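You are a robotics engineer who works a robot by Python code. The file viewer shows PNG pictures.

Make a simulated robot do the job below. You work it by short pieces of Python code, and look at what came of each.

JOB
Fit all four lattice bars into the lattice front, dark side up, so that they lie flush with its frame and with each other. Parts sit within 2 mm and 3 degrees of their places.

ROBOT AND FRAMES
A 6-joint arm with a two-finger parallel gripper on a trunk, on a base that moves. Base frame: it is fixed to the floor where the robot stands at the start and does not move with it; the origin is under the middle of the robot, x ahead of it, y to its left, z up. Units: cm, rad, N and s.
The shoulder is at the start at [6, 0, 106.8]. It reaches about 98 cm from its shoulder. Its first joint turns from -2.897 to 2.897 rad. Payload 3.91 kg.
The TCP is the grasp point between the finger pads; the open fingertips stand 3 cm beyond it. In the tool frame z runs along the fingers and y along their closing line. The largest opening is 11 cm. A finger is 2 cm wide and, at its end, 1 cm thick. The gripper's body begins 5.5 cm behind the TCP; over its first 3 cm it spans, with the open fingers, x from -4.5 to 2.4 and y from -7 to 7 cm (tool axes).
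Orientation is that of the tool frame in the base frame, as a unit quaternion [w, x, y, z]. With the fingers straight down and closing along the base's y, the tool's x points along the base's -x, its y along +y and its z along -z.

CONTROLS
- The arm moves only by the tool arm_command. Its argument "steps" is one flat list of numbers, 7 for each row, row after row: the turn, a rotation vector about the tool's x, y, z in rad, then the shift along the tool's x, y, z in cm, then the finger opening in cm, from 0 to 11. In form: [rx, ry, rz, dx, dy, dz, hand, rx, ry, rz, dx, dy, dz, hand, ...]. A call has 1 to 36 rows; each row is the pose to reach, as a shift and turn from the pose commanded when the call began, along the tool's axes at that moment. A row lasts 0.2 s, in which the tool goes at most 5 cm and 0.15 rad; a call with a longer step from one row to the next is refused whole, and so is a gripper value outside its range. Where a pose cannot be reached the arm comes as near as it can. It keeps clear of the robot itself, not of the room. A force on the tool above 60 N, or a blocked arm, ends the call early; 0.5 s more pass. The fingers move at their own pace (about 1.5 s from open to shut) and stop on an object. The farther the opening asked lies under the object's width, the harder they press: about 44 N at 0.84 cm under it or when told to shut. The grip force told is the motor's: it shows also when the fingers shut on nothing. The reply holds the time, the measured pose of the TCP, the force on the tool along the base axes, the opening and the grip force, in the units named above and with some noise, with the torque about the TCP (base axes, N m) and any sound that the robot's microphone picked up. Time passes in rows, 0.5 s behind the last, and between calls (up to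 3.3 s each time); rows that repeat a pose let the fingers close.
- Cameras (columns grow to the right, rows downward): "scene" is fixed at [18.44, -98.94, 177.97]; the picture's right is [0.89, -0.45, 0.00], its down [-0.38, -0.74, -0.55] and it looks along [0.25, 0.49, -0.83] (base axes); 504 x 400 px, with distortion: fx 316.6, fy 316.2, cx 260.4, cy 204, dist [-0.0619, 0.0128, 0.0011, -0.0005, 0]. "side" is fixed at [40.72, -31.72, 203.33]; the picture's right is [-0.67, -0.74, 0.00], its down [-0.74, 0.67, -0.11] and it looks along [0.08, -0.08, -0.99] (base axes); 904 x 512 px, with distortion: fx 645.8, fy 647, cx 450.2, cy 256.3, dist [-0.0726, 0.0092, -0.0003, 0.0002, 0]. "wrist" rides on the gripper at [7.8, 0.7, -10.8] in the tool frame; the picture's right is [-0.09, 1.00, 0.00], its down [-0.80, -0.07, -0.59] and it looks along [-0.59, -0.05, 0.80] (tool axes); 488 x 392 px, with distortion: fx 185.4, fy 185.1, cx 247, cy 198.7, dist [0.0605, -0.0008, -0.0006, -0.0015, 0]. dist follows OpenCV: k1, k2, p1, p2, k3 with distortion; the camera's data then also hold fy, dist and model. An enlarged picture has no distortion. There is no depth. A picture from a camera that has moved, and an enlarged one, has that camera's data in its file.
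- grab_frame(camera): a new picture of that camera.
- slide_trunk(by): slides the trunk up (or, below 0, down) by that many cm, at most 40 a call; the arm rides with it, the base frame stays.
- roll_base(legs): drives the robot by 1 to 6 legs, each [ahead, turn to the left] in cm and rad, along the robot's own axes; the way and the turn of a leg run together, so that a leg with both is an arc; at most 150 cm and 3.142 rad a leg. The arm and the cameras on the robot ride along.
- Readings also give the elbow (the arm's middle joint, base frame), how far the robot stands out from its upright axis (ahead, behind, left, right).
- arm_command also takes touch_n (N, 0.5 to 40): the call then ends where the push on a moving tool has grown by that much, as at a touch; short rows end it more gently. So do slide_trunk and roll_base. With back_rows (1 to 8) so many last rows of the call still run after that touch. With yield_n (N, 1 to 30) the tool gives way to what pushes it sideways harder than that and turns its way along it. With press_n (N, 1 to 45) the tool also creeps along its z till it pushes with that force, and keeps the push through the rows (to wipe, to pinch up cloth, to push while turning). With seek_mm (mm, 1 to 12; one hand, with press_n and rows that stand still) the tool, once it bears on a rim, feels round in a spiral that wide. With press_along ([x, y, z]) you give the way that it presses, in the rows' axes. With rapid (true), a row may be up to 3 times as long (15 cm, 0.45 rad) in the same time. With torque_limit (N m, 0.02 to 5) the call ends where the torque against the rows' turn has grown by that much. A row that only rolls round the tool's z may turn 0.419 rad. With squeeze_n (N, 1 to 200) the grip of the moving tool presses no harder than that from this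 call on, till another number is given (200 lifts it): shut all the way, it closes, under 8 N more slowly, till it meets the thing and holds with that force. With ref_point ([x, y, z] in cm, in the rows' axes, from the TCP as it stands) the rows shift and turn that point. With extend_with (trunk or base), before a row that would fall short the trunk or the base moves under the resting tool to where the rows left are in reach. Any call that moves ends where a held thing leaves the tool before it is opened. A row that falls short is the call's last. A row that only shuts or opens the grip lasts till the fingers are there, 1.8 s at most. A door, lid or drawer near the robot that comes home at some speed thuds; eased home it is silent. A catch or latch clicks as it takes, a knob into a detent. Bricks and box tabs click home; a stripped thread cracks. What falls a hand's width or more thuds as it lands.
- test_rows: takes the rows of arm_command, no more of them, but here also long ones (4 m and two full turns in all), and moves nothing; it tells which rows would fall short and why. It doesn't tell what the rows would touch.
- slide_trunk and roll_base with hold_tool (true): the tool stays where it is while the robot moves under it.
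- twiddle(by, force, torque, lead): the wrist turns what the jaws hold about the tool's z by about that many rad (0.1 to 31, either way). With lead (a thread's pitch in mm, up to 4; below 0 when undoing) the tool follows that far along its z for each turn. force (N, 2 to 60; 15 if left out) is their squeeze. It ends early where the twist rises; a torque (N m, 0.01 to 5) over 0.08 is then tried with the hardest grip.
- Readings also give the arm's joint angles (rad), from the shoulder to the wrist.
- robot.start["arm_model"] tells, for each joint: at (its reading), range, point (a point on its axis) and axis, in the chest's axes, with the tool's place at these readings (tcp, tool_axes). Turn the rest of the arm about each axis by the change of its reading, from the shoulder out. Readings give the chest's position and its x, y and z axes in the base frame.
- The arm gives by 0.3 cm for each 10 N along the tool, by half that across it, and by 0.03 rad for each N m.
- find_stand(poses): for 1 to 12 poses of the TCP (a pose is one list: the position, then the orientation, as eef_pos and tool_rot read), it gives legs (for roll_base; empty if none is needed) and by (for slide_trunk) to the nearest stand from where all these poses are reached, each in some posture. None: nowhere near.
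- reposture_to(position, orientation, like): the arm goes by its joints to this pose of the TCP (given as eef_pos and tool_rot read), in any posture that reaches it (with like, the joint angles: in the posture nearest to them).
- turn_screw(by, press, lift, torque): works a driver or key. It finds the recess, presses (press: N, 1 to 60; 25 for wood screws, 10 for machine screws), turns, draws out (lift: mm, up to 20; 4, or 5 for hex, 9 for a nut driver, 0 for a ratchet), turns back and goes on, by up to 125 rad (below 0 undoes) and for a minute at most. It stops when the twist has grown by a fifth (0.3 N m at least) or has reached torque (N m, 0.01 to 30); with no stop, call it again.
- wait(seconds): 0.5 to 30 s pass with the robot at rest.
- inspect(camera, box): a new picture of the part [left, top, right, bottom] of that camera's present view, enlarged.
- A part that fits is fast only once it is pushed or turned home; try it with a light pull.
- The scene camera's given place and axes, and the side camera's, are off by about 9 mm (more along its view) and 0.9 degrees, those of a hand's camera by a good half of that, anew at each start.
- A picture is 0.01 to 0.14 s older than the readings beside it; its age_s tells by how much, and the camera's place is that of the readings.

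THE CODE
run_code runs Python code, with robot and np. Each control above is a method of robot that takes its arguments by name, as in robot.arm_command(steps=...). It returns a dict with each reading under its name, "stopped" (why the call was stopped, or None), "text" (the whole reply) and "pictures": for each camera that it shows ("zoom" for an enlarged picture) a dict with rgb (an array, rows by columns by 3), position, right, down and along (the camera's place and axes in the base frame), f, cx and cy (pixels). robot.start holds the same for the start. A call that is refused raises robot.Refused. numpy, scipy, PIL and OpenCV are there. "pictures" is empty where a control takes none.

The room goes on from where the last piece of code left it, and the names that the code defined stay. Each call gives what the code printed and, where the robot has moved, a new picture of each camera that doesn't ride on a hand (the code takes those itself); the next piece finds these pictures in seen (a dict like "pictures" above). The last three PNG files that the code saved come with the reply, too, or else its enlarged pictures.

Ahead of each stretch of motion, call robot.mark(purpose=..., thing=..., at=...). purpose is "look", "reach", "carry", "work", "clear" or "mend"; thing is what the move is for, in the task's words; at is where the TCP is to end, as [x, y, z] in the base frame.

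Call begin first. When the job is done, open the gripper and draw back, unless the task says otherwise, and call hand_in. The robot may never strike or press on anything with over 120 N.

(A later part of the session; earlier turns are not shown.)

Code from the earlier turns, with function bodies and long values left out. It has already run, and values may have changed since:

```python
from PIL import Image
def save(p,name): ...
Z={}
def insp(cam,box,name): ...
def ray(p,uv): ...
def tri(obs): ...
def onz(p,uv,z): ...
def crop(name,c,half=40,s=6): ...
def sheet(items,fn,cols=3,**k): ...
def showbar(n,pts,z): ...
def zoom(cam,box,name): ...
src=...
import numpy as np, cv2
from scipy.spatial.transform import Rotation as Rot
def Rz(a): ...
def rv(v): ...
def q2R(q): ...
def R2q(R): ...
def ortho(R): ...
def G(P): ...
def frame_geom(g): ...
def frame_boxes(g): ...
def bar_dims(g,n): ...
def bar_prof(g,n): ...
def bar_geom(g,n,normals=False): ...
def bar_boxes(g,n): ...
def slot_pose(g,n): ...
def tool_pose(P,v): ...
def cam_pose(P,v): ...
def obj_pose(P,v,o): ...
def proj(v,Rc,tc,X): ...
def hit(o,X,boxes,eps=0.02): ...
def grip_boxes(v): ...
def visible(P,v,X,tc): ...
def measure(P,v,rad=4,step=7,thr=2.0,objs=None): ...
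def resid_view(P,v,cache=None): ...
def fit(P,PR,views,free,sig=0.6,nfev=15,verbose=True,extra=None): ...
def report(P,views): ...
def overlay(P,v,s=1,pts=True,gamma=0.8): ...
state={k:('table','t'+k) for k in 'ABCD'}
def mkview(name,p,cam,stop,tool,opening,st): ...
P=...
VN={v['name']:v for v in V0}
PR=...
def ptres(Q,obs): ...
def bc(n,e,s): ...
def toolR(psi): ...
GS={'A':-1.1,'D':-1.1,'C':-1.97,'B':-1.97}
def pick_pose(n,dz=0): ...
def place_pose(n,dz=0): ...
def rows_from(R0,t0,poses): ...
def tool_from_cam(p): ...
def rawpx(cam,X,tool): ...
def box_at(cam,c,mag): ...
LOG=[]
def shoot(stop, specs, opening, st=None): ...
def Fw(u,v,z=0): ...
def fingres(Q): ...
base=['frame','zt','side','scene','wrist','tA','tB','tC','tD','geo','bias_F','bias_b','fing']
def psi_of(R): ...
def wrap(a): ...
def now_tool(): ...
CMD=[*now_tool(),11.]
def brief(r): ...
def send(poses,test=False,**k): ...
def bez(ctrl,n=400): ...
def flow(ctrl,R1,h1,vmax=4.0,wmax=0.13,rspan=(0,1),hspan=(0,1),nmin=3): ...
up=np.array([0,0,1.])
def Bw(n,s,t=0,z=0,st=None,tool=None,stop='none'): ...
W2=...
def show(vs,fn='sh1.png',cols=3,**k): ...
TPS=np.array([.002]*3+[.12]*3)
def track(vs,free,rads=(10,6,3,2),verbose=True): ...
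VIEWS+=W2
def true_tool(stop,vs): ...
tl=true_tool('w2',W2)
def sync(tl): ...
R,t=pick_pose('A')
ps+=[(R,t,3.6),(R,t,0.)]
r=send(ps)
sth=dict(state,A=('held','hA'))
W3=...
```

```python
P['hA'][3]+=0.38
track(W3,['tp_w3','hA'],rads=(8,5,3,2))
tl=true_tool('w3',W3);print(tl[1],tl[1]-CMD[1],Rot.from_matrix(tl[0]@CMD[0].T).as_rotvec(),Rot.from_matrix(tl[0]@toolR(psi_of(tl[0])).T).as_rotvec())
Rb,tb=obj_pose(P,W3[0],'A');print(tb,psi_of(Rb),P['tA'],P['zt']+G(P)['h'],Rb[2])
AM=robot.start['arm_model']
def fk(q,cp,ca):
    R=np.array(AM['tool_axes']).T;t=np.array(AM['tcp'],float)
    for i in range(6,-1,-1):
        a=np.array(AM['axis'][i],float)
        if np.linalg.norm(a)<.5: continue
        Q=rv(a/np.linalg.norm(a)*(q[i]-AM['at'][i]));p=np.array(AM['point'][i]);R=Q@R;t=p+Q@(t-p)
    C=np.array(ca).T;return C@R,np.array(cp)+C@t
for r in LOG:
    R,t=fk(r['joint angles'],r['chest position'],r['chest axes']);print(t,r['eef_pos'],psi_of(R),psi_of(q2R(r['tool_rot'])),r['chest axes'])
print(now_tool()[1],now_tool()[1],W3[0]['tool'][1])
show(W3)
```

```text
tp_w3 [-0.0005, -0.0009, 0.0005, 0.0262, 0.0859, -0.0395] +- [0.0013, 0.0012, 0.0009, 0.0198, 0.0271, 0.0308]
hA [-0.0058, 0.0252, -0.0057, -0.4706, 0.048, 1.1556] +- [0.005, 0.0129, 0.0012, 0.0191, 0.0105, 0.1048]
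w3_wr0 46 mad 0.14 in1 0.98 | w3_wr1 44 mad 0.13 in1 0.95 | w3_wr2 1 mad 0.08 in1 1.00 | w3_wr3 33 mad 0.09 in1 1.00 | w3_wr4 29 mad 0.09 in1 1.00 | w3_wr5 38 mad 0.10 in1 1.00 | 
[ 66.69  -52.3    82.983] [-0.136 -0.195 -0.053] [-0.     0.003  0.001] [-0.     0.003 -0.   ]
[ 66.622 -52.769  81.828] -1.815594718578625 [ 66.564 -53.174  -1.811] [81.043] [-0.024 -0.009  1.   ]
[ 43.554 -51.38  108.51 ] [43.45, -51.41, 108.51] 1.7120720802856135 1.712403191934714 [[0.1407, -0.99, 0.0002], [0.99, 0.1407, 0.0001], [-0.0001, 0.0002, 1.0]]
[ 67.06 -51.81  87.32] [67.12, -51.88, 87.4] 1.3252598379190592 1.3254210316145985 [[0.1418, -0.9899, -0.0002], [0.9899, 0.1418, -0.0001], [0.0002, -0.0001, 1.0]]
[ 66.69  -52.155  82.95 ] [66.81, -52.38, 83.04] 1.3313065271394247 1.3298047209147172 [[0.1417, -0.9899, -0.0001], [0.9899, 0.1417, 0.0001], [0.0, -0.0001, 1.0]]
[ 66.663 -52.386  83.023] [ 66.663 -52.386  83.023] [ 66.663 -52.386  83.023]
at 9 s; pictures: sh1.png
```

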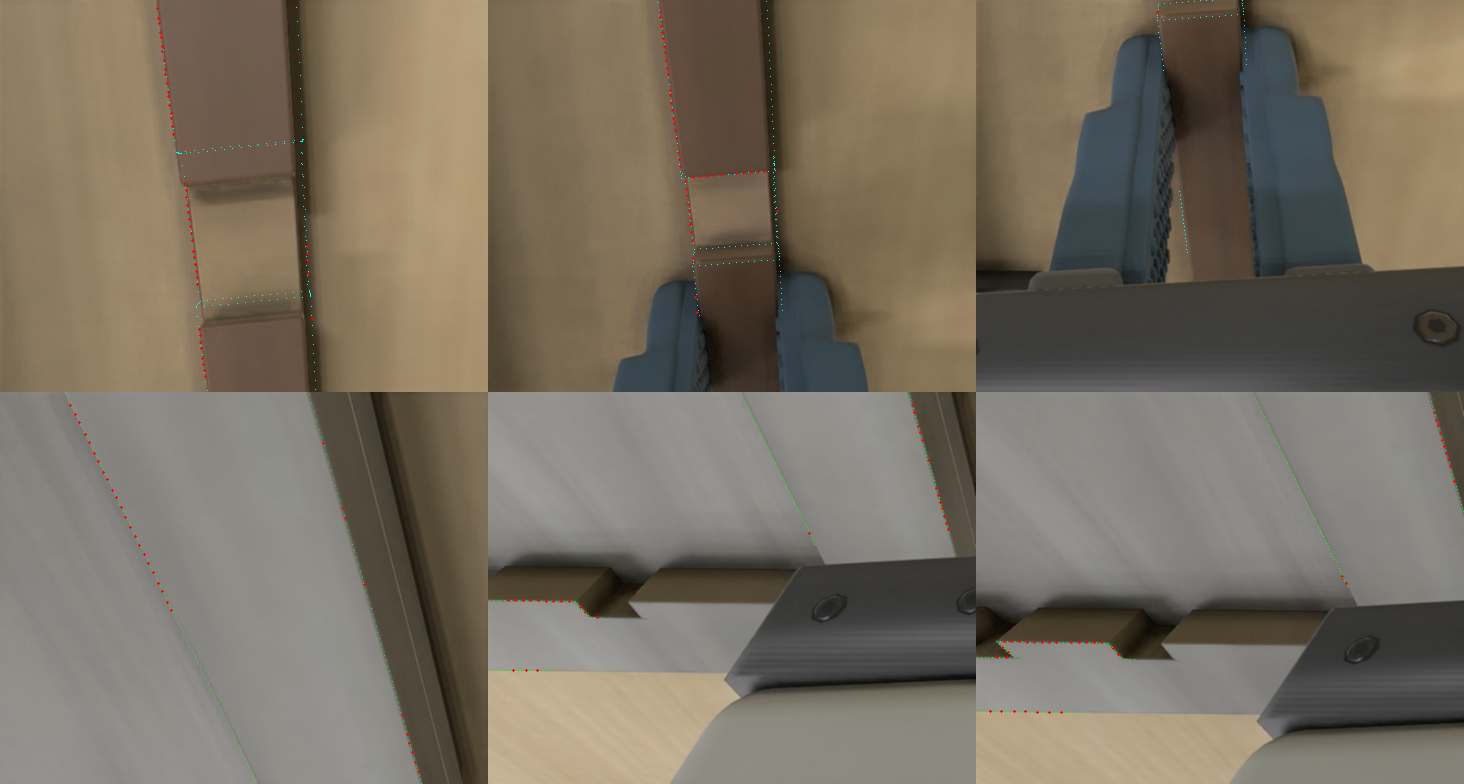

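```python
im=W3[0]['rgb'].astype(float)
print(im[100,160:180].astype(int).tolist());print(im[100,280:306].astype(int).tolist());print(im[170:205,240].astype(int).tolist());print(im[300:328,250].astype(int).tolist())
def feat(im):
    im=im.astype(np.float32);return ((im[...,0]-im[...,1])-0.6*(im[...,1]-im[...,2]))/(im.mean(-1)+20)
Image.fromarray(np.vstack([np.hstack([np.clip(feat(v['rgb'])*700+60,0,255).astype(np.uint8) for v in W3[:3]]),np.hstack([np.clip(feat(v['rgb'][:392,:488])*700+60,0,255).astype(np.uint8) for v in (VN['A6'],VN['s_c1'],VN['w1_wr1'])])])).save('sh1.png')
sheet([(W3[0]['rgb'],(240,190)),(W3[0]['rgb'],(250,310)),(W3[1]['rgb'],(245,215))],'sh2.png',half=70,s=3)
```

```text
[[116, 98, 75], [117, 97, 76], [117, 97, 76], [117, 97, 75], [118, 98, 77], [120, 100, 78], [122, 102, 79], [121, 102, 79], [120, 101, 79], [103, 82, 62], [88, 66, 48], [92, 69, 54], [98, 75, 62], [98, 77, 64], [96, 75, 61], [93, 73, 59], [94, 73, 59], [93, 73, 59], [93, 73, 59], [93, 73, 59]]
[[90, 69, 57], [91, 70, 58], [92, 70, 58], [91, 70, 58], [91, 72, 59], [89, 70, 57], [87, 68, 54], [78, 59, 44], [72, 54, 39], [63, 47, 33], [61, 47, 34], [55, 45, 32], [39, 32, 20], [33, 26, 15], [35, 28, 17], [35, 28, 17], [32, 25, 14], [34, 27, 15], [32, 25, 13], [32, 26, 14], [32, 26, 14], [35, 28, 16], [36, 29, 16], [40, 32, 19], [48, 39, 24], [55, 45, 29]]
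[[87, 69, 56], [87, 70, 56], [88, 70, 56], [87, 70, 56], [89, 71, 56], [86, 67, 52], [84, 63, 49], [82, 61, 46], [78, 57, 43], [74, 54, 41], [70, 52, 39], [71, 56, 42], [72, 59, 44], [66, 54, 39], [69, 57, 41], [72, 59, 43], [74, 61, 46], [75, 61, 46], [73, 60, 45], [72, 59, 44], [68, 56, 40], [69, 56, 41], [68, 55, 41], [69, 56, 41], [72, 58, 42], [72, 59, 42], [73, 59, 43], [74, 61, 44], [79, 65, 47], [82, 67, 48], [84, 68, 49], [91, 74, 54], [99, 82, 61], [106, 88, 64], [110, 91, 67]]
[[88, 72, 51], [87, 71, 51], [85, 70, 49], [83, 68, 49], [81, 66, 48], [77, 63, 46], [75, 63, 45], [75, 63, 45], [74, 61, 44], [73, 60, 43], [74, 60, 44], [73, 59, 43], [70, 56, 41], [70, 57, 41], [67, 55, 38], [61, 49, 34], [60, 49, 33], [65, 53, 37], [70, 57, 41], [69, 53, 38], [67, 50, 35], [70, 50, 36], [73, 53, 40], [80, 61, 48], [84, 64, 52], [84, 64, 52], [83, 62, 50], [84, 63, 50]]
at 9 s; pictures: sh1.png, sh2.png
```

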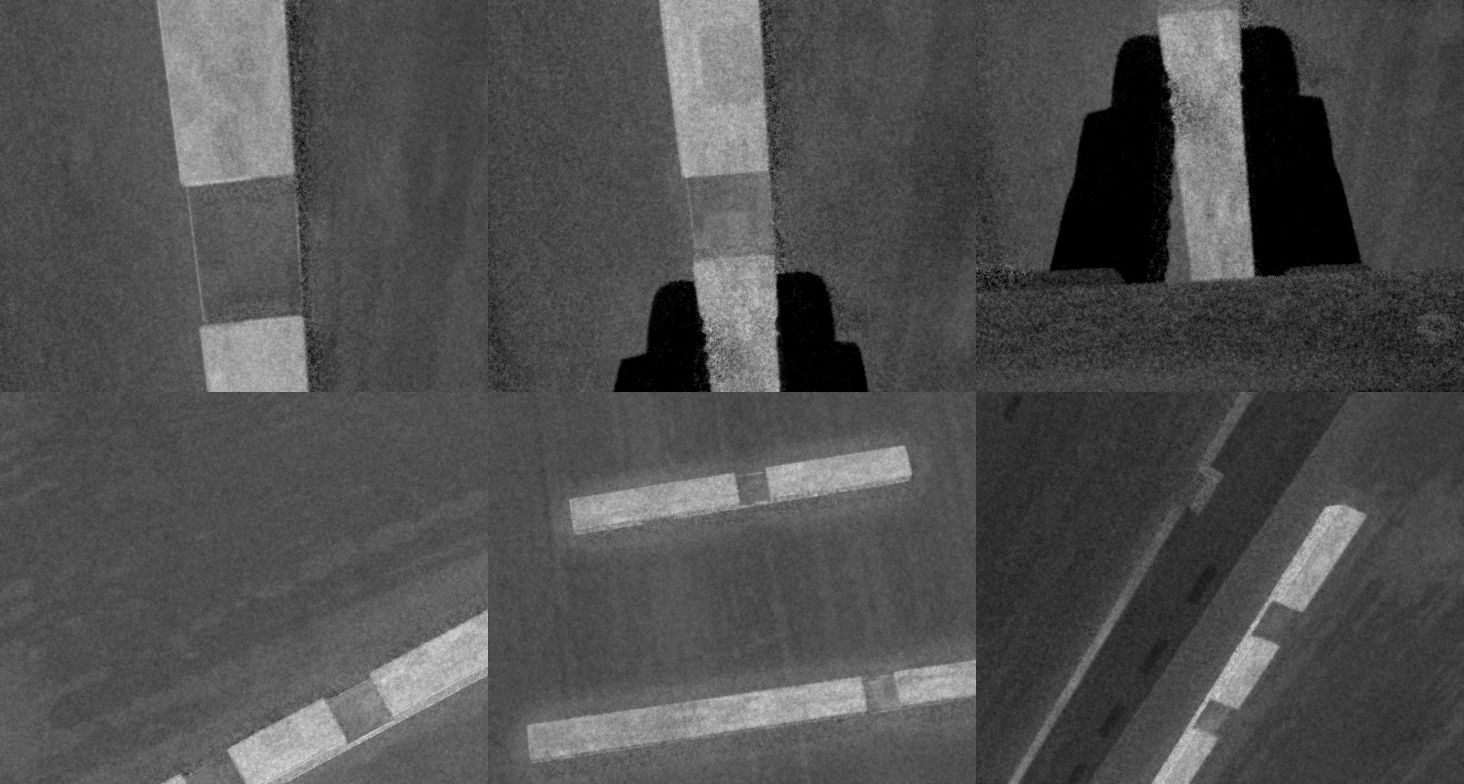

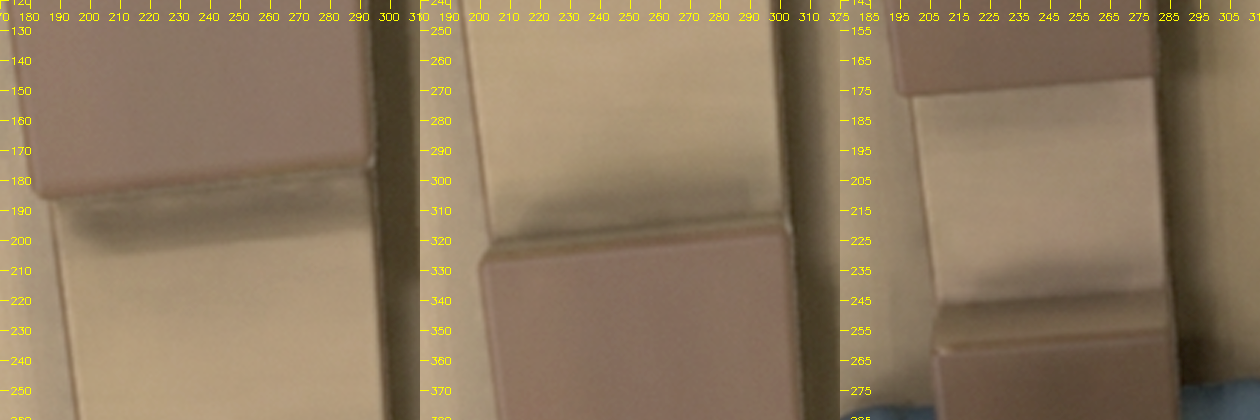

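```python
src=src.replace("""                if f[0]*f[1]>0: continue
                if v['state'][o][0]=='in' and a[2]<-0.01 and b[2]<-0.01: continue
                back=N[i][np.argmin(f)]
""","""                dk=DK[i]&(f>0.0)
                if dk.sum()!=1: continue
                jf=int(np.argmax(dk))
                if f[jf]<0.06 and f[1-jf]>0: continue
                if v['state'][o][0]=='in' and a[2]<-0.01 and b[2]<-0.01: continue
                if v['cam']!='wrist' and f[1-jf]>0 and N[i][jf][2]<0.5: continue
                if max(a[2],b[2])<-0.01 and f[jf]<0.04: continue
                back=N[i][1-jf]
""")
src=src.replace("else: E,N=bar_geom(g,o,True)","else: E,N=bar_geom(g,o,True);DK=bar_dark(g,o)")
src=src.replace("""                bis=N[i].sum(0);q,_=proj(v,Rc,tc,X[idx[0]]+0.05*(R@bis));sg=np.sign((q-uv[idx[0]])@nn)""",
"""                if f[1-jf]<=0: outw=N[i].sum(0)
                else: outw=N[i][1-jf]
                q,_=proj(v,Rc,tc,X[idx[0]]+0.05*(R@outw));sg=np.sign((q-uv[idx[0]])@nn)""")
src=src.replace("        else: sc=lum\n","""        else:
            ft=((gr[...,0]-gr[...,1])-v.get('kf',0.8)*(gr[...,1]-gr[...,2]))
            sc=-gaussian_filter(ft,(0,1.0))*1.6
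""")
src=src.replace("al=np.array([-2,-1,0,1,2.])","al=np.arange(-3,3.1)")
src+='''
def bar_dark(g,n):
    pr=bar_prof(g,n);m=len(pr);L=bar_dims(g,n)[0];D=[]
    def d(a,b): return (a[1]==0 and b[1]==0) or (abs(abs(a[0])-L)<1e-6 and a[0]==b[0])
    for i in range(m):
        a,b=pr[i],pr[(i+1)%m]
        D+=[[d(a,b),True],[d(a,b),True],[d(pr[i-1],a),d(a,b)]]
    return np.array(D)
'''
open('mf.py','w').write(src);exec(src)
def caps(tool):
    r=LOG[-1];C=np.array(r['chest axes']).T;sh=np.array(r['chest position'])+C@np.array([6,0,0.]);el=np.array(r['elbow'],float)
    R,t=tool;wr=t-R[:,2]*20.5
    return [(sh,el,8.5),(el,wr,6.5),(wr,t-R[:,2]*9,6.)]
P['hA']=np.array([0,0,0,-0.75,0,2.0]);P['tp_w3'][:]=0
W3f=shoot('w3',[('side',Bw('A',-11),6),('side',Bw('A',11),6),('scene',Bw('A',9),6)],1.46,sth)
for v in W3f: v['caps']=caps(v['tool'])
PR['hA']=(np.array([0,0,0,-0.9,0,2.0]),np.array([.02,.02,.02,.3,.1,.2]))
track(W3+W3f,['tp_w3','hA'],rads=(8,5,3,2))
Rb,tb=obj_pose(P,W3[0],'A');print(tb,psi_of(Rb),P['tA'],P['zt']+G(P)['h'],Rb[2])
show(W3[:3]+W3f[2:],cols=2);show(W3f[:2],'sh2.png',cols=1)
```

```text
tp_w3 [0.0006, 0.0011, 0.0026, -0.0143, 0.0218, -0.0727] +- [0.0007, 0.0009, 0.0004, 0.0059, 0.0078, 0.0125]
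hA [0.0177, -0.0061, -0.0014, -0.789, -0.0259, 1.9151] +- [0.0103, 0.0018, 0.0004, 0.0023, 0.0032, 0.0166]
w3_wr0 48 mad 0.15 in1 0.98 | w3_wr1 48 mad 0.22 in1 0.96 | w3_wr2 9 mad 0.13 in1 1.00 | w3_wr3 28 mad 0.12 in1 1.00 | w3_wr4 32 mad 0.12 in1 1.00 | w3_wr5 31 mad 0.18 in1 1.00 | w3_si0 22 mad 0.07 in1 0.91 | w3_si1 30 mad 0.13 in1 1.00 | w3_sc2 97 mad 0.15 in1 0.99 | 
[ 66.429 -53.121  81.034] -1.8131604093002522 [ 66.564 -53.174  -1.811] [81.043] [0.005 0.014 1.   ]
at 9 s; pictures: sh1.png, sh2.png
```

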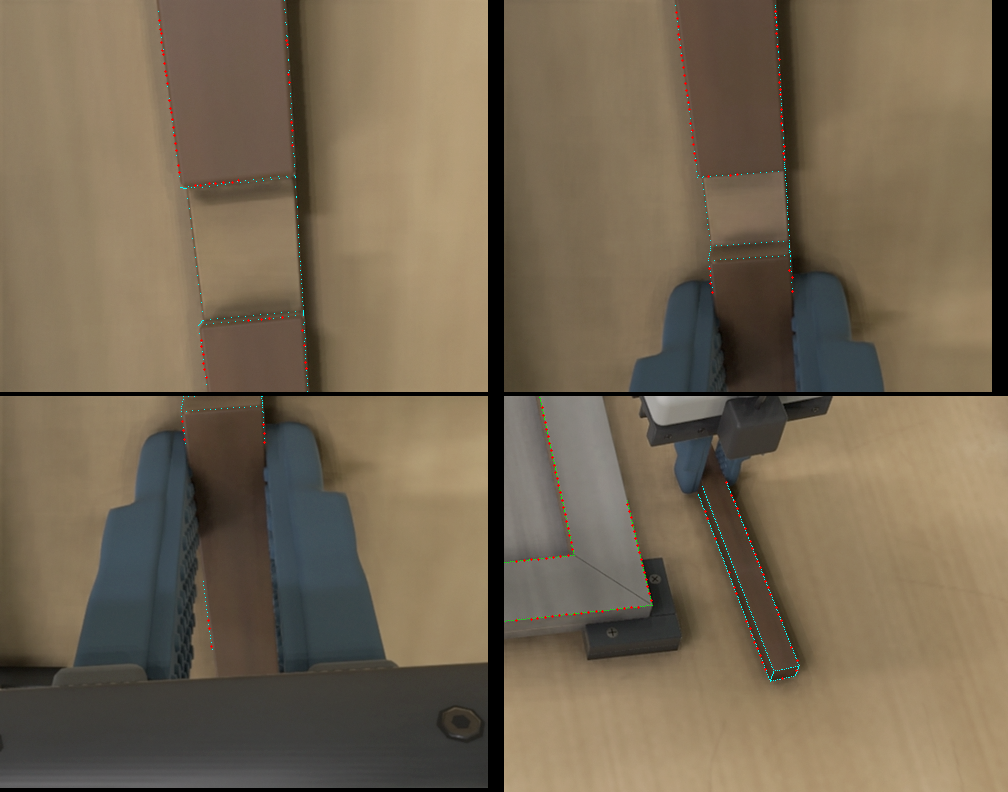

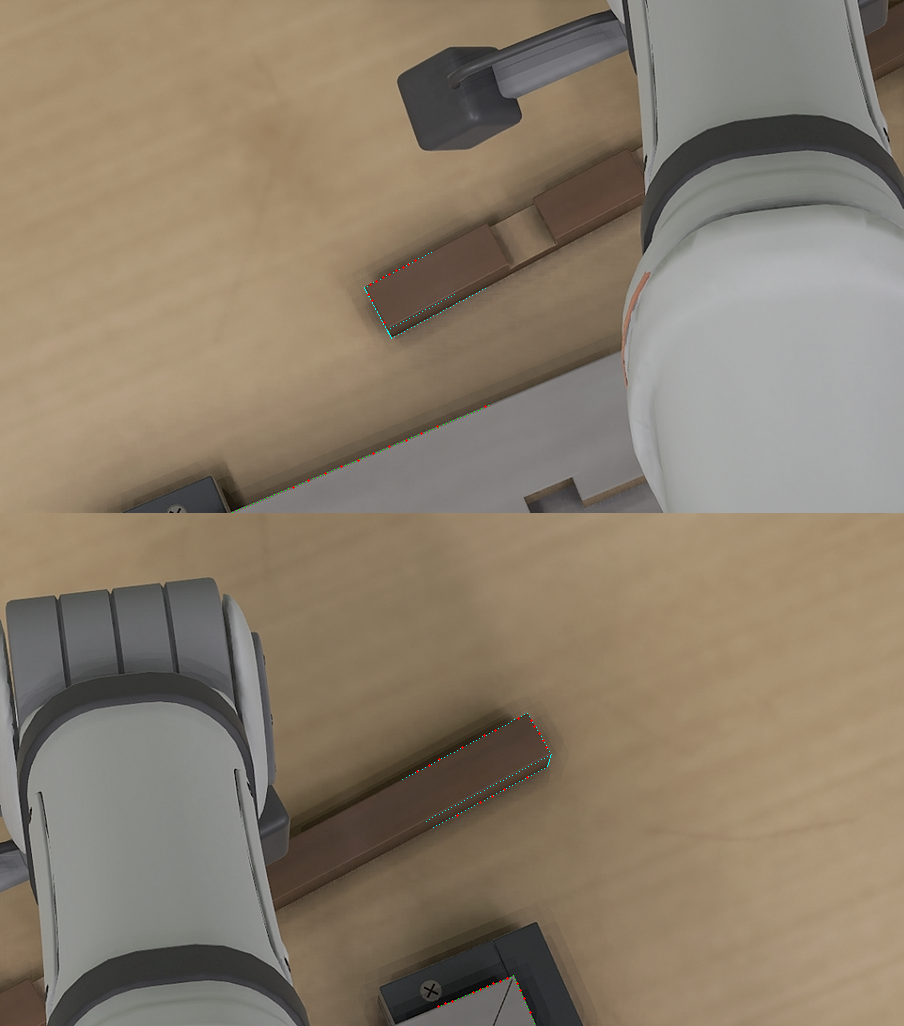

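```python
def caps(tool):
    r=LOG[-1];C=np.array(r['chest axes']).T;sh=np.array(r['chest position'])+C@np.array([6,0,0.]);el=np.array(r['elbow'],float)
    R,t=tool;wr=t-R[:,2]*20.5
    return [(sh,el,6.8),(el,wr,5.0),(wr,t-R[:,2]*9,4.6)]
for v in W3f: v['caps']=caps(v['tool'])
VIEWS+=W3+W3f
for v in VIEWS: measure(P,v,rad=3)
TP=['tp_w0','tp_w1','tp_w2','tp_w3']
SD=fit(P,PR,VIEWS,base+TP+['hA'],extra=fingres,nfev=15)
report(P,VIEWS)
def tool_for(n,hk,dz,d=np.zeros(3)):
    c,y=slot_pose(G(P),n);f=P['frame'];Rb=Rz(f[3]+y);tb=f[:3]+Rz(f[3])@(c+d)+up*dz
    a=P[hk];Rh=np.diag([-1.,1,-1])@rv([0,a[1],a[2]])
    R=Rb@Rh.T;return R,tb-R@a[3:]
sync(tool_pose(P,W3[0]))
R,t=tool_for('A','hA',1.85)
ps=flow([CMD[1]+up*9,t+up*5,t],R,0,vmax=3.2,rspan=(.15,.85))
print(len(ps),np.array([p[1] for p in ps]))
print(send(ps,test=True)['text'])
```

```text
frame [48.1809, -24.6462, 82.761, -1.909] +- [0.0654, 0.0776, 0.1342, 0.0017]
zt [79.722] +- [0.1375]
side [0.0009, 0.0044, 0.0049, -0.245, -0.3671, -0.5647] +- [0.001, 0.0006, 0.0017, 0.1253, 0.1215, 0.211]
scene [-0.0087, -0.004, -0.0068, -0.5392, -1.633, 1.5417] +- [0.0006, 0.0012, 0.0015, 0.1692, 0.1582, 0.1883]
wrist [0.0079, -0.0003, -0.0036, 0.6279, -0.0824, -0.3705] +- [0.0011, 0.0014, 0.0015, 0.0685, 0.028, 0.1095]
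tA [66.5367, -53.1795, -1.8106] +- [0.0707, 0.0988, 0.0018]
tB [87.3461, -9.6908, -1.8172] +- [0.1061, 0.1086, 0.0022]
tC [35.0093, -78.6398, -0.3031] +- [0.1042, 0.1157, 0.0019]
tD [33.0806, -89.438, 2.815] +- [0.1202, 0.1307, 0.0018]
geo [26.5665, 16.5866, 3.9733, 1.676, 0.8292, 4.4981, 9.6939, 3.7014, 8.8926, 1.3069, 1.5563, 0.0481, 1.6747] +- [0.0482, 0.0305, 0.009, 0.0078, 0.003, 0.0103, 0.0181, 0.0091, 0.0167, 0.0162, 0.0086, 0.0059, 0.0064]
bias_F [0.159] +- [0.0676]
bias_b [-0.1011] +- [0.0813]
fing [0.9418, 5.4879, 3.0159, 0.0045] +- [0.0178, 0.0405, 0.0578, 0.0293]
tp_w0 [0.0004, -0.0002, -0.0003, -0.0333, -0.0574, 0.0222] +- [0.0012, 0.0013, 0.0011, 0.1062, 0.1077, 0.0797]
tp_w1 [0.0, 0.0006, -0.0006, 0.0097, 0.1192, -0.1077] +- [0.0012, 0.0013, 0.001, 0.0725, 0.0717, 0.0687]
tp_w2 [0.0003, 0.0004, -0.0002, 0.0407, -0.0509, 0.0842] +- [0.0012, 0.0013, 0.001, 0.0722, 0.0692, 0.0647]
tp_w3 [-0.0011, -0.0002, 0.0019, 0.0009, 0.0338, -0.0124] +- [0.0012, 0.0014, 0.0011, 0.0722, 0.0693, 0.0672]
hA [-0.0136, -0.0055, -0.0019, -0.8131, -0.0404, 1.9548] +- [0.0125, 0.0023, 0.0018, 0.0691, 0.0163, 0.1137]
f1 195 mad 0.13 in1 0.99 | f2 209 mad 0.08 in1 0.99 | f3 153 mad 0.08 in1 1.00 | f4 172 mad 0.09 in1 1.00 | A6 156 mad 0.30 in1 0.99 | B6 33 mad 0.19 in1 1.00 | C6 114 mad 0.18 in1 1.00 | D6a 90 mad 0.20 in1 0.99 | D6b 72 mad 0.16 in1 1.00 | s_f1 225 mad 0.14 in1 1.00 | s_f2 211 mad 0.17 in1 1.00 | s_c1 94 mad 0.18 in1 0.98 | s_c2 85 mad 0.24 in1 0.99 | s_a1 179 mad 0.14 in1 0.99 | s_b1 31 mad 0.17 in1 1.00 | w0_wr0 140 mad 0.15 in1 0.99 | w0_wr1 191 mad 0.25 in1 0.90 | w0_wr2 74 mad 0.19 in1 0.89 | w1_wr0 173 mad 0.22 in1 1.00 | w1_wr1 154 mad 0.21 in1 0.99 | w1_wr2 92 mad 0.11 in1 1.00 | w1_wr3 51 mad 0.31 in1 0.94 | w1_wr4 169 mad 0.25 in1 1.00 | w2_wr0 72 mad 0.12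 in1 0.99 | w2_wr1 77 mad 0.10 in1 1.00 | w2_wr2 40 mad 0.11 in1 1.00 | w2_wr3 85 mad 0.11 in1 0.98 | w2_wr4 80 mad 0.12 in1 0.84 | w2_wr5 101 mad 0.22 in1 0.75 | w3_wr0 43 mad 0.20 in1 0.95 | w3_wr1 31 mad 0.15 in1 1.00 | w3_wr2 6 mad 0.20 in1 1.00 | w3_wr3 46 mad 0.19 in1 0.87 | w3_wr4 46 mad 0.29 in1 0.67 | w3_wr5 56 mad 0.27 in1 0.71 | w3_si0 32 mad 0.12 in1 1.00 | w3_si1 42 mad 0.12 in1 0.98 | w3_sc2 105 mad 0.17 in1 0.99 | 
13 [[ 66.65  -52.342  83.429]
 [ 66.431 -52.173  84.653]
 [ 65.534 -51.483  86.401]
 [ 63.682 -50.058  88.065]
 [ 61.425 -48.321  89.151]
 [ 59.058 -46.501  89.781]
 [ 56.65  -44.648  90.073]
 [ 54.231 -42.787  90.065]
 [ 51.826 -40.937  89.737]
 [ 49.619 -39.239  89.015]
 [ 48.171 -38.125  88.006]
 [ 47.613 -37.696  86.984]
 [ 47.568 -37.661  86.57 ]]
every row is in reach
at 9 s; pictures: scene, side
```

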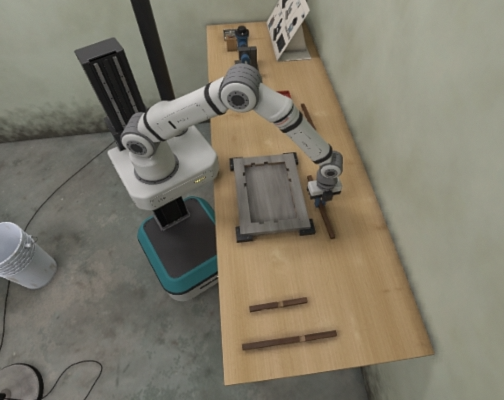

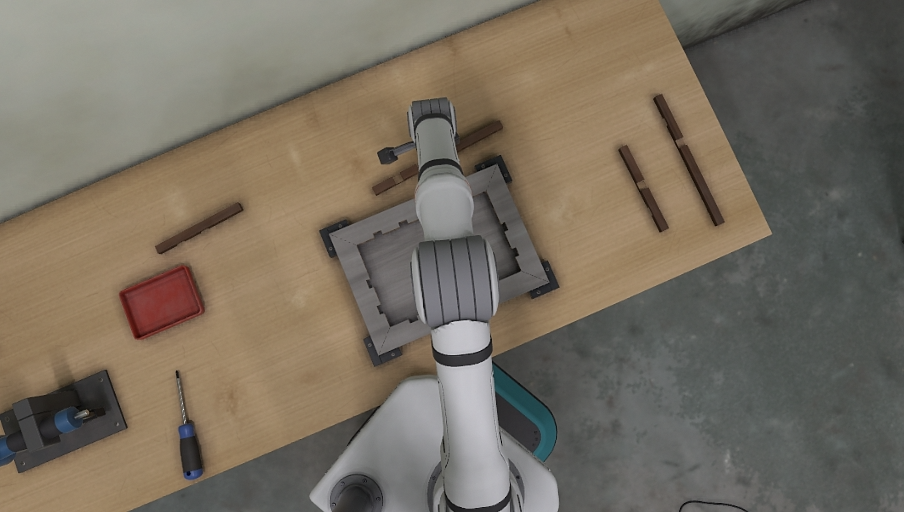

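```python
robot.mark(purpose='carry',thing='long lattice bar with two upper notches',at=[float(x) for x in tool_for('A','hA',0)[1]])
r=send(ps)
def newhold(k,src_): 
    P[k]=P[src_].copy();PR[k]=(P[src_].copy(),np.array([.01,.01,.005,.1,.03,.1]))
def place_shots(stop,n,hk,extra=[]):
    st=dict(state);st[n]=('held',hk);g=G(P);tl=now_tool();L=bar_dims(g,n)[0]
    b=lambda s,t=0,z=0:Bw(n,s,t,z,st,tl)
    if n in 'AD': sp=[('wrist',b(-9.5),4),('wrist',b(-4.5),4),('wrist',Fw(7,-1),3),('wrist',Fw(7,16.5),3),('wrist',Fw(16,-2),3),('wrist',Fw(26,15),3),('wrist',Fw(26,-1),3),
        ('side',b(-L+3),6),('side',b(L-2),6),('scene',b(L-2),6),('scene',b(-L+3),6)]
    else: sp=[('wrist',b(-8.3),4),('wrist',b(-4.5),4),('wrist',b(0),4),('wrist',Fw(-1,2),3),('wrist',Fw(12,0),3),('wrist',Fw(-2,10),3),('wrist',Fw(26,8),3),('wrist',Fw(16,17),3),
        ('side',b(L-2),6),('side',b(-L+2),6),('scene',b(L-3),6),('scene',b(-L+3),6)]
    vs=shoot(stop,sp+extra,LOG[-1]['gripper_width'],st);PR['tp_'+stop]=(np.zeros(6),TPS)
    for v in vs:
        if v['cam']!='wrist': v['caps']=caps(v['tool'])
    return vs
def bar_err(n,v):
    R,t=obj_pose(P,v,n);c,y=slot_pose(G(P),n);f=P['frame'];Rs=Rz(f[3]+y);ts=f[:3]+Rz(f[3])@c;L=bar_dims(G(P),n)[0]
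    e=[Rs.T@(t+R@np.array([s,0,-0.65])-ts)-np.array([s,0,-0.65]) for s in (-L,0,L)]
    print(n,'err (along,across,up): notch end',e[0],'mid',e[1],'far end',e[2],'rot',Rot.from_matrix(Rs.T@R).as_rotvec().round(4))
    return e
newhold('hA4','hA')
W4=place_shots('w4','A','hA4')
track(W4,['tp_w4','hA4'],rads=(10,6,3,2))
bar_err('A',W4[0])
show([v for v in W4 if v['cam']!='side']);show([v for v in W4 if v['cam']=='side'],'sh2.png',cols=1)
```

```text
{'stopped': None, 'clock': 12.5, 'eef_pos': [47.62, -37.75, 86.44], 'tool_rot': [-0.001, 0.813, 0.582, 0.002], 'wrist_force': [-0.2, -0.3, -0.8], 'wrist_torque': [0.01, -0.03, 0.02], 'gripper_width': 1.46, 'grasp_force': 43.7, 'joint angles': [-0.829, 0.473, 0.0, 2.335, 0.012, 0.333, 1.285], 'chest position': [15.88, -10.76, 106.82]}
["joints allow a turn about the tool's z of: [1.745, -4.189]"]
tp_w4 [0.0017, 0.0003, 0.0003, 0.1094, 0.0195, 0.0456] +- [0.0006, 0.0007, 0.0003, 0.005, 0.0036, 0.006]
hA4 [-0.0164, -0.0015, -0.0003, -0.809, -0.0161, 1.9281] +- [0.0067, 0.0025, 0.0004, 0.002, 0.0033, 0.0172]
w4_wr0 66 mad 0.34 in1 0.98 | w4_wr1 88 mad 0.32 in1 0.97 | w4_wr2 121 mad 0.32 in1 0.98 | w4_wr3 74 mad 0.09 in1 1.00 | w4_wr4 32 mad 0.19 in1 0.97 | w4_wr5 10 mad 0.89 in1 0.90 | w4_wr6 9 mad 0.06 in1 0.89 | w4_si7 86 mad 0.35 in1 0.95 | w4_si8 138 mad 0.17 in1 0.99 | w4_sc9 193 mad 0.14 in1 0.98 | w4_sc10 55 mad 0.15 in1 0.98 | 
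A err (along,across,up): notch end [ 0.083 -0.117  1.836] mid [0.082 0.06  1.805] far end [0.081 0.238 1.773] rot [-0.016  0.002  0.013]
at 12 s; pictures: scene, side, sh1.png, sh2.png
```

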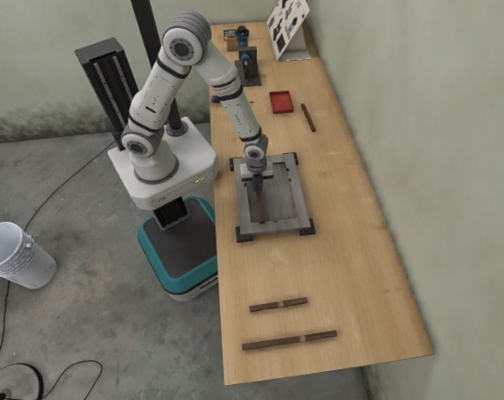

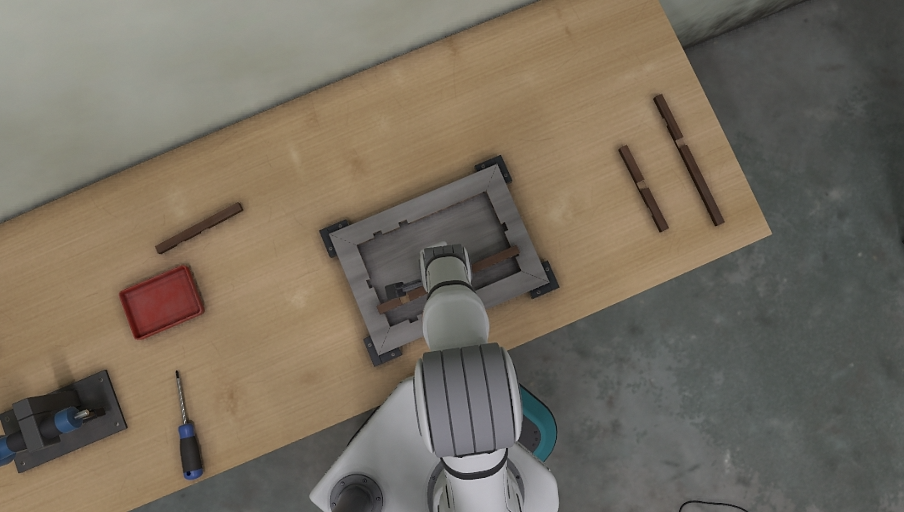

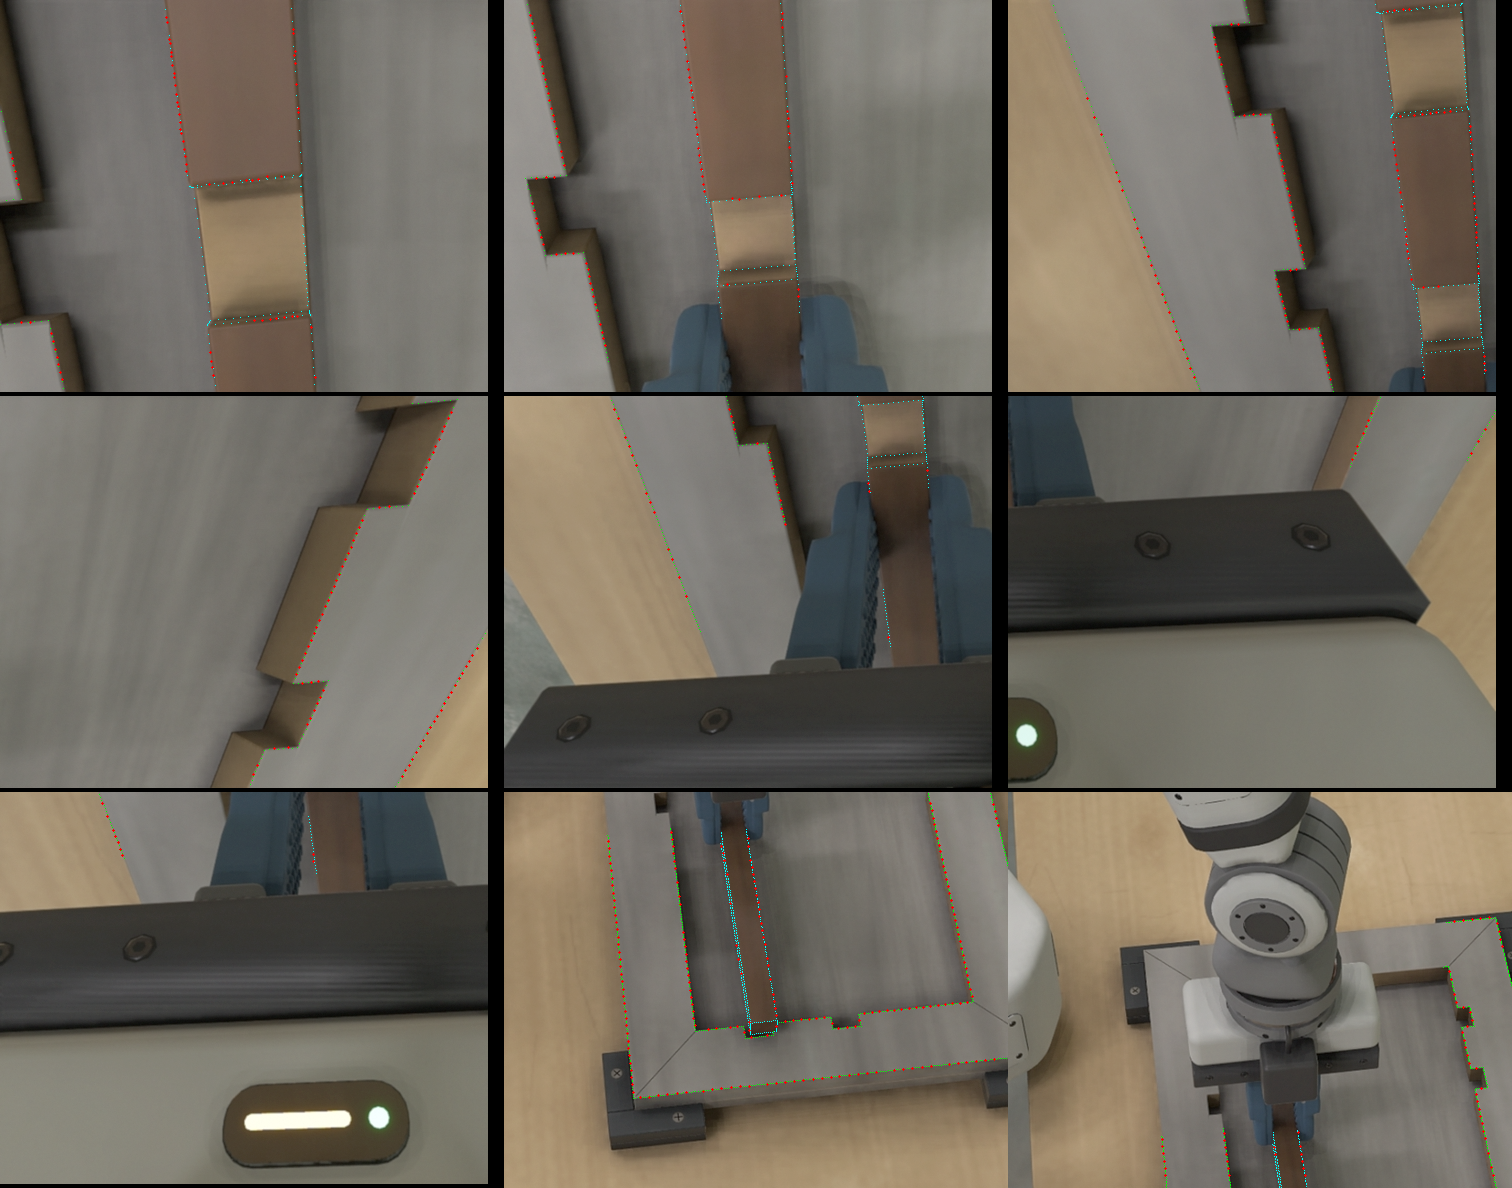

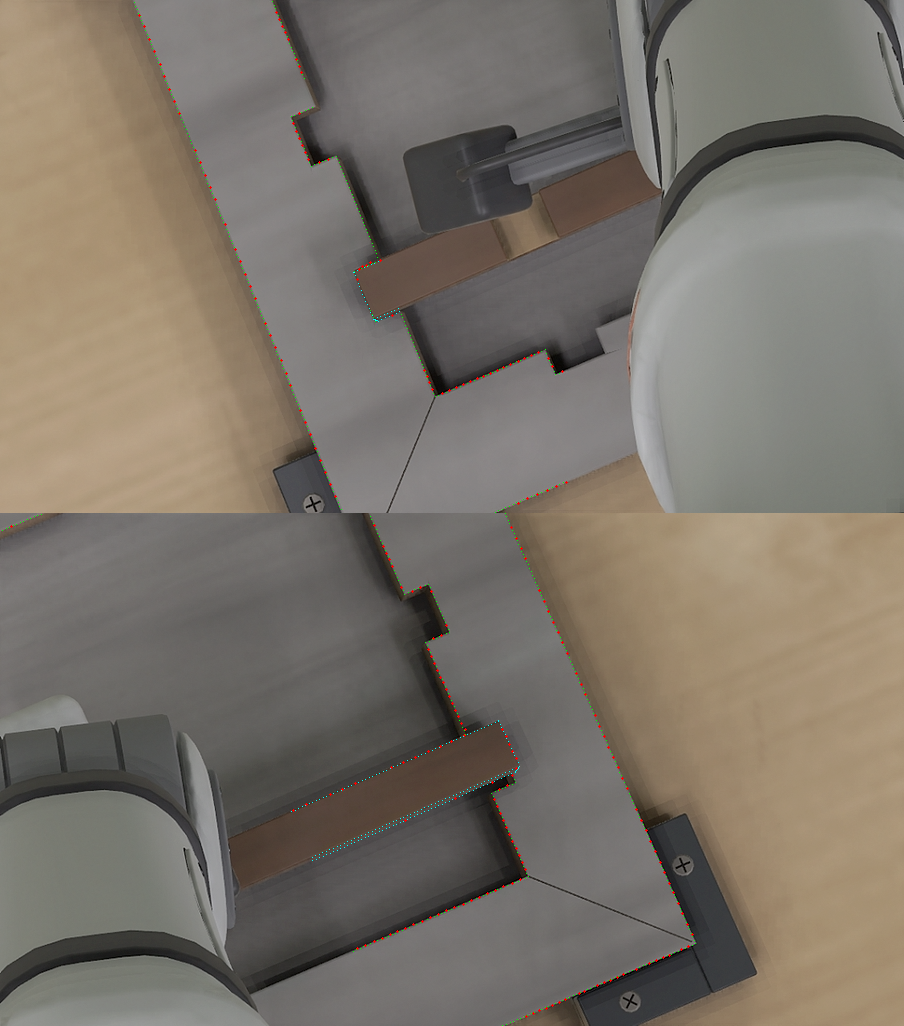

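```python
def newhold(k,src_): 
    P[k]=P[src_].copy();P[k][0]=0;PR[k]=(P[k].copy(),np.array([.003,.01,.005,.1,.03,.1]))
def place_shots(stop,n,hk,extra=[]):
    st=dict(state);st[n]=('held',hk);g=G(P);tl=now_tool();L=bar_dims(g,n)[0]
    b=lambda s,t=0,z=0:Bw(n,s,t,z,st,tl)
    if n in 'AD': sp=[('wrist',b(-9.5),4),('wrist',b(-4.5),4),('wrist',Fw(7,-1),3),('wrist',Fw(7,16.5),3),('wrist',Fw(16,-2),3),('wrist',Fw(16,18),3),
        ('side',b(-L+3),6),('side',b(L-2),6),('scene',b(L-2),6)]
    else: sp=[('wrist',b(-8.3),4),('wrist',b(-4.5),4),('wrist',b(0),4),('wrist',Fw(-1,2),3),('wrist',Fw(12,0),3),('wrist',Fw(-2,10),3),('wrist',Fw(26,8),3),('wrist',Fw(16,17),3),
        ('side',b(L-2),6),('side',b(-L+2),6),('scene',b(L-3),6),('scene',b(-L+3),6)]
    vs=shoot(stop,sp+extra,LOG[-1]['gripper_width'],st);PR['tp_'+stop]=(np.zeros(6),TPS)
    for v in vs:
        if v['cam']!='wrist': v['caps']=caps(v['tool'])
    return vs
newhold('hA5','hA4')
W5=place_shots('w5','A','hA5')
print(W4[0]['tool'][1],W5[0]['tool'][1],psi_of(W4[0]['tool'][0]),psi_of(W5[0]['tool'][0]))
track(W5,['tp_w5','hA5'],rads=(6,3,2));bar_err('A',W5[0])
PR['hA']=(np.array([0,0,0,-0.9,0,2.0]),np.array([.003,.02,.02,.3,.03,.2]));PR['hA5']=PR['hA']
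VIEWS+=W5;TP+=['tp_w5']
SD=fit(P,PR,VIEWS,base+TP+['hA','hA5'],extra=fingres,nfev=15)
report(P,W5);bar_err('A',W5[0])
```

```text
[ 47.464 -37.771  86.451] [ 47.464 -37.771  86.451] 1.2458585233969743 1.2458585233969743
tp_w5 [0.0011, 0.0003, 0.0006, 0.1031, 0.0188, 0.0407] +- [0.0006, 0.0008, 0.0003, 0.0051, 0.0036, 0.0068]
hA5 [-0.0003, -0.0005, -0.0001, -0.8084, -0.0135, 1.9286] +- [0.0028, 0.0023, 0.0004, 0.0022, 0.0032, 0.0152]
w5_wr0 64 mad 0.35 in1 1.00 | w5_wr1 79 mad 0.32 in1 1.00 | w5_wr2 131 mad 0.32 in1 0.99 | w5_wr3 65 mad 0.09 in1 1.00 | w5_wr4 33 mad 0.21 in1 1.00 | w5_wr5 39 mad 0.33 in1 0.87 | w5_si6 91 mad 0.33 in1 0.96 | w5_si7 145 mad 0.11 in1 0.99 | w5_sc8 197 mad 0.15 in1 0.99 | 
A err (along,across,up): notch end [ 0.084 -0.109  1.846] mid [0.083 0.069 1.799] far end [0.082 0.247 1.752] rot [0.001 0.003 0.013]
frame [48.1681, -24.6546, 82.7504, -1.9089] +- [0.0582, 0.0708, 0.1144, 0.0016]
zt [79.7192] +- [0.1175]
side [0.0016, 0.0046, 0.0047, -0.3, -0.2965, -0.5789] +- [0.0009, 0.0006, 0.0016, 0.1148, 0.1092, 0.2065]
scene [-0.009, -0.0041, -0.0068, -0.5357, -1.6415, 1.5666] +- [0.0006, 0.0012, 0.0014, 0.1611, 0.1521, 0.1814]
wrist [0.0081, -0.0009, -0.0039, 0.6262, -0.0652, -0.3695] +- [0.001, 0.0013, 0.0014, 0.0606, 0.0247, 0.0936]
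tA [66.5293, -53.187, -1.8105] +- [0.0651, 0.0914, 0.0017]
tB [87.328, -9.6934, -1.817] +- [0.0995, 0.1027, 0.0022]
tC [34.9993, -78.6543, -0.3031] +- [0.0979, 0.1092, 0.0018]
tD [33.0715, -89.4598, 2.8148] +- [0.1136, 0.1244, 0.0018]
geo [26.5624, 16.5799, 3.9827, 1.6621, 0.8298, 4.4955, 9.6917, 3.699, 8.8901, 1.2873, 1.5757, 0.0412, 1.6717] +- [0.0471, 0.0296, 0.0083, 0.0056, 0.0025, 0.0094, 0.0176, 0.0085, 0.0162, 0.0142, 0.0052, 0.005, 0.0051]
bias_F [0.0718] +- [0.0577]
bias_b [-0.1474] +- [0.0731]
fing [0.9419, 5.4895, 3.0216, 0.0051] +- [0.0175, 0.0359, 0.0569, 0.0291]
tp_w0 [-0.0003, -0.0002, -0.0004, -0.0455, -0.0545, 0.0349] +- [0.0012, 0.0012, 0.001, 0.1033, 0.1044, 0.077]
tp_w1 [-0.0005, 0.0003, -0.0008, -0.0085, 0.1086, -0.1115] +- [0.0011, 0.0012, 0.0009, 0.0671, 0.064, 0.0633]
tp_w2 [0.0, 0.0004, -0.0004, 0.0204, -0.0567, 0.0711] +- [0.0011, 0.0013, 0.0009, 0.0653, 0.064, 0.0575]
tp_w3 [-0.0006, 0.0003, 0.0017, -0.0287, 0.0255, -0.0429] +- [0.0011, 0.0013, 0.001, 0.0653, 0.064, 0.0595]
tp_w5 [0.0005, -0.0002, 0.0005, 0.0819, 0.0203, 0.0346] +- [0.0011, 0.0012, 0.0009, 0.058, 0.0572, 0.057]
hA [-0.0004, -0.0062, -0.002, -0.8111, -0.0241, 1.9518] +- [0.0029, 0.0022, 0.0018, 0.061, 0.0131, 0.0968]
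hA5 [0.0007, -0.0034, -0.0001, -0.809, -0.0063, 1.9404] +- [0.0029, 0.0031, 0.0017, 0.061, 0.0126, 0.0968]
w5_wr0 64 mad 0.20 in1 1.00 | w5_wr1 79 mad 0.25 in1 1.00 | w5_wr2 131 mad 0.23 in1 1.00 | w5_wr3 65 mad 0.11 in1 1.00 | w5_wr4 33 mad 0.18 in1 1.00 | w5_wr5 39 mad 0.25 in1 0.92 | w5_si6 91 mad 0.31 in1 0.93 | w5_si7 145 mad 0.12 in1 0.99 | w5_sc8 197 mad 0.12 in1 0.99 | 
A err (along,across,up): notch end [ 0.084 -0.108  1.79 ] mid [0.083 0.068 1.792] far end [0.082 0.243 1.794] rot [ 0.003 -0.     0.013]
at 12 s; pictures: 121_zoom.png, 122_zoom.png, 123_zoom.png
```

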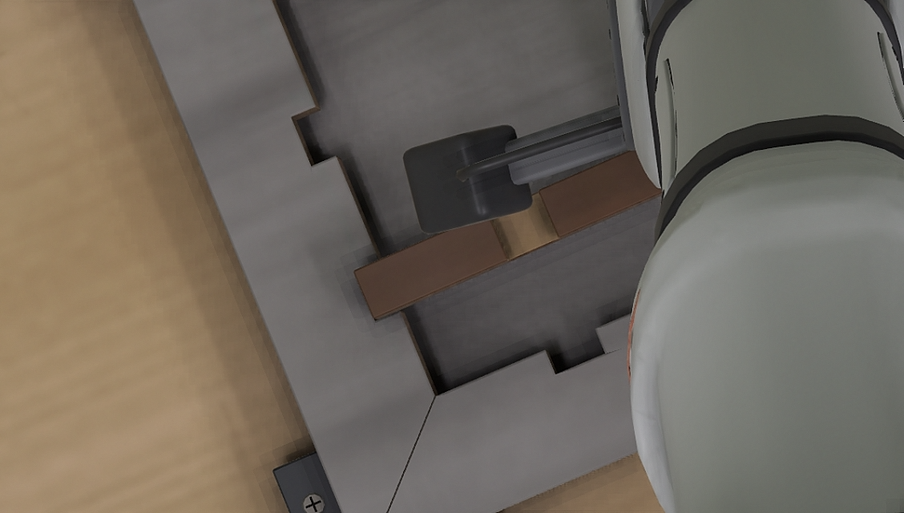

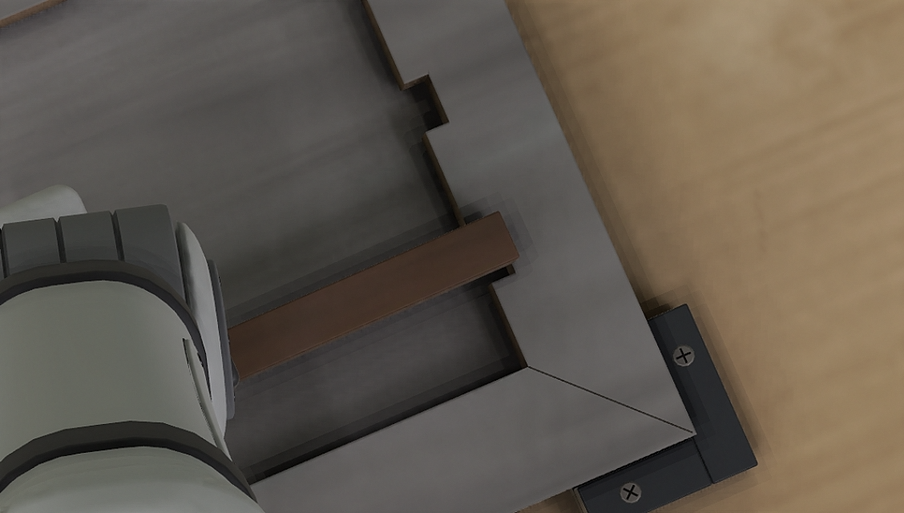

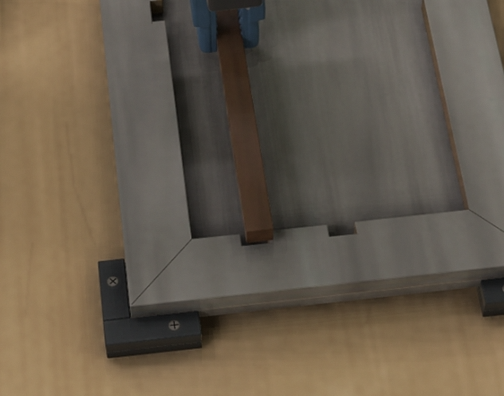

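```python
def correct(n,hk,v,dz,gain=1.,level=True):
    tl=tool_pose(P,v);sync(tl);R,t=tool_for(n,hk,dz)
    if not level: R=Rz(wrap(psi_of(R)-psi_of(tl[0])))@tl[0]
    print('corr',t-tl[1],Rot.from_matrix(R@tl[0].T).as_rotvec().round(4))
    return R,t
R,t=correct('A','hA5',W5[0],1.47,level=False)
r=send(flow([t],R,0,nmin=3))
newhold('hA6','hA5')
W6=place_shots('w6','A','hA6')
track(W6,['tp_w6','hA6'],rads=(6,3,2));bar_err('A',W6[0])
show([v for v in W6 if v['cam']=='side'],'sh2.png',cols=1,pts=False)
```

```text
corr [-0.022  0.095 -0.322] [-0.     0.    -0.013]
{'stopped': None, 'clock': 13.4, 'eef_pos': [47.47, -37.59, 86.23], 'tool_rot': [0.0, 0.818, 0.576, 0.002], 'wrist_force': [0.0, 0.5, -0.2], 'wrist_torque': [-0.02, 0.0, 0.03], 'gripper_width': 1.46, 'grasp_force': 44.1, 'joint angles': [-0.829, 0.48, 0.0, 2.339, 0.014, 0.323, 1.302], 'chest position': [15.9, -10.78, 106.82]}
["joints allow a turn about the tool's z of: [1.745, -4.189]"]
tp_w6 [-0.0013, -0.0006, -0.0021, -0.0504, 0.0449, -0.0101] +- [0.0005, 0.0007, 0.0002, 0.0045, 0.0031, 0.0062]
hA6 [-0.0003, 0.002, -0.0013, -0.8113, -0.0155, 1.9767] +- [0.0028, 0.0018, 0.0003, 0.0021, 0.0029, 0.012]
w6_wr0 65 mad 0.21 in1 0.98 | w6_wr1 91 mad 0.18 in1 0.98 | w6_wr2 123 mad 0.15 in1 1.00 | w6_wr3 71 mad 0.11 in1 1.00 | w6_wr4 41 mad 0.11 in1 1.00 | w6_wr5 39 mad 0.48 in1 0.77 | w6_si6 82 mad 0.28 in1 0.99 | w6_si7 135 mad 0.12 in1 0.97 | w6_sc8 194 mad 0.15 in1 1.00 | 
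A err (along,across,up): notch end [0.026 0.076 1.514] mid [ 0.025 -0.024  1.436] far end [ 0.024 -0.123  1.359] rot [ 0.002  0.005 -0.007]
at 13 s; pictures: scene, side, sh2.png
```

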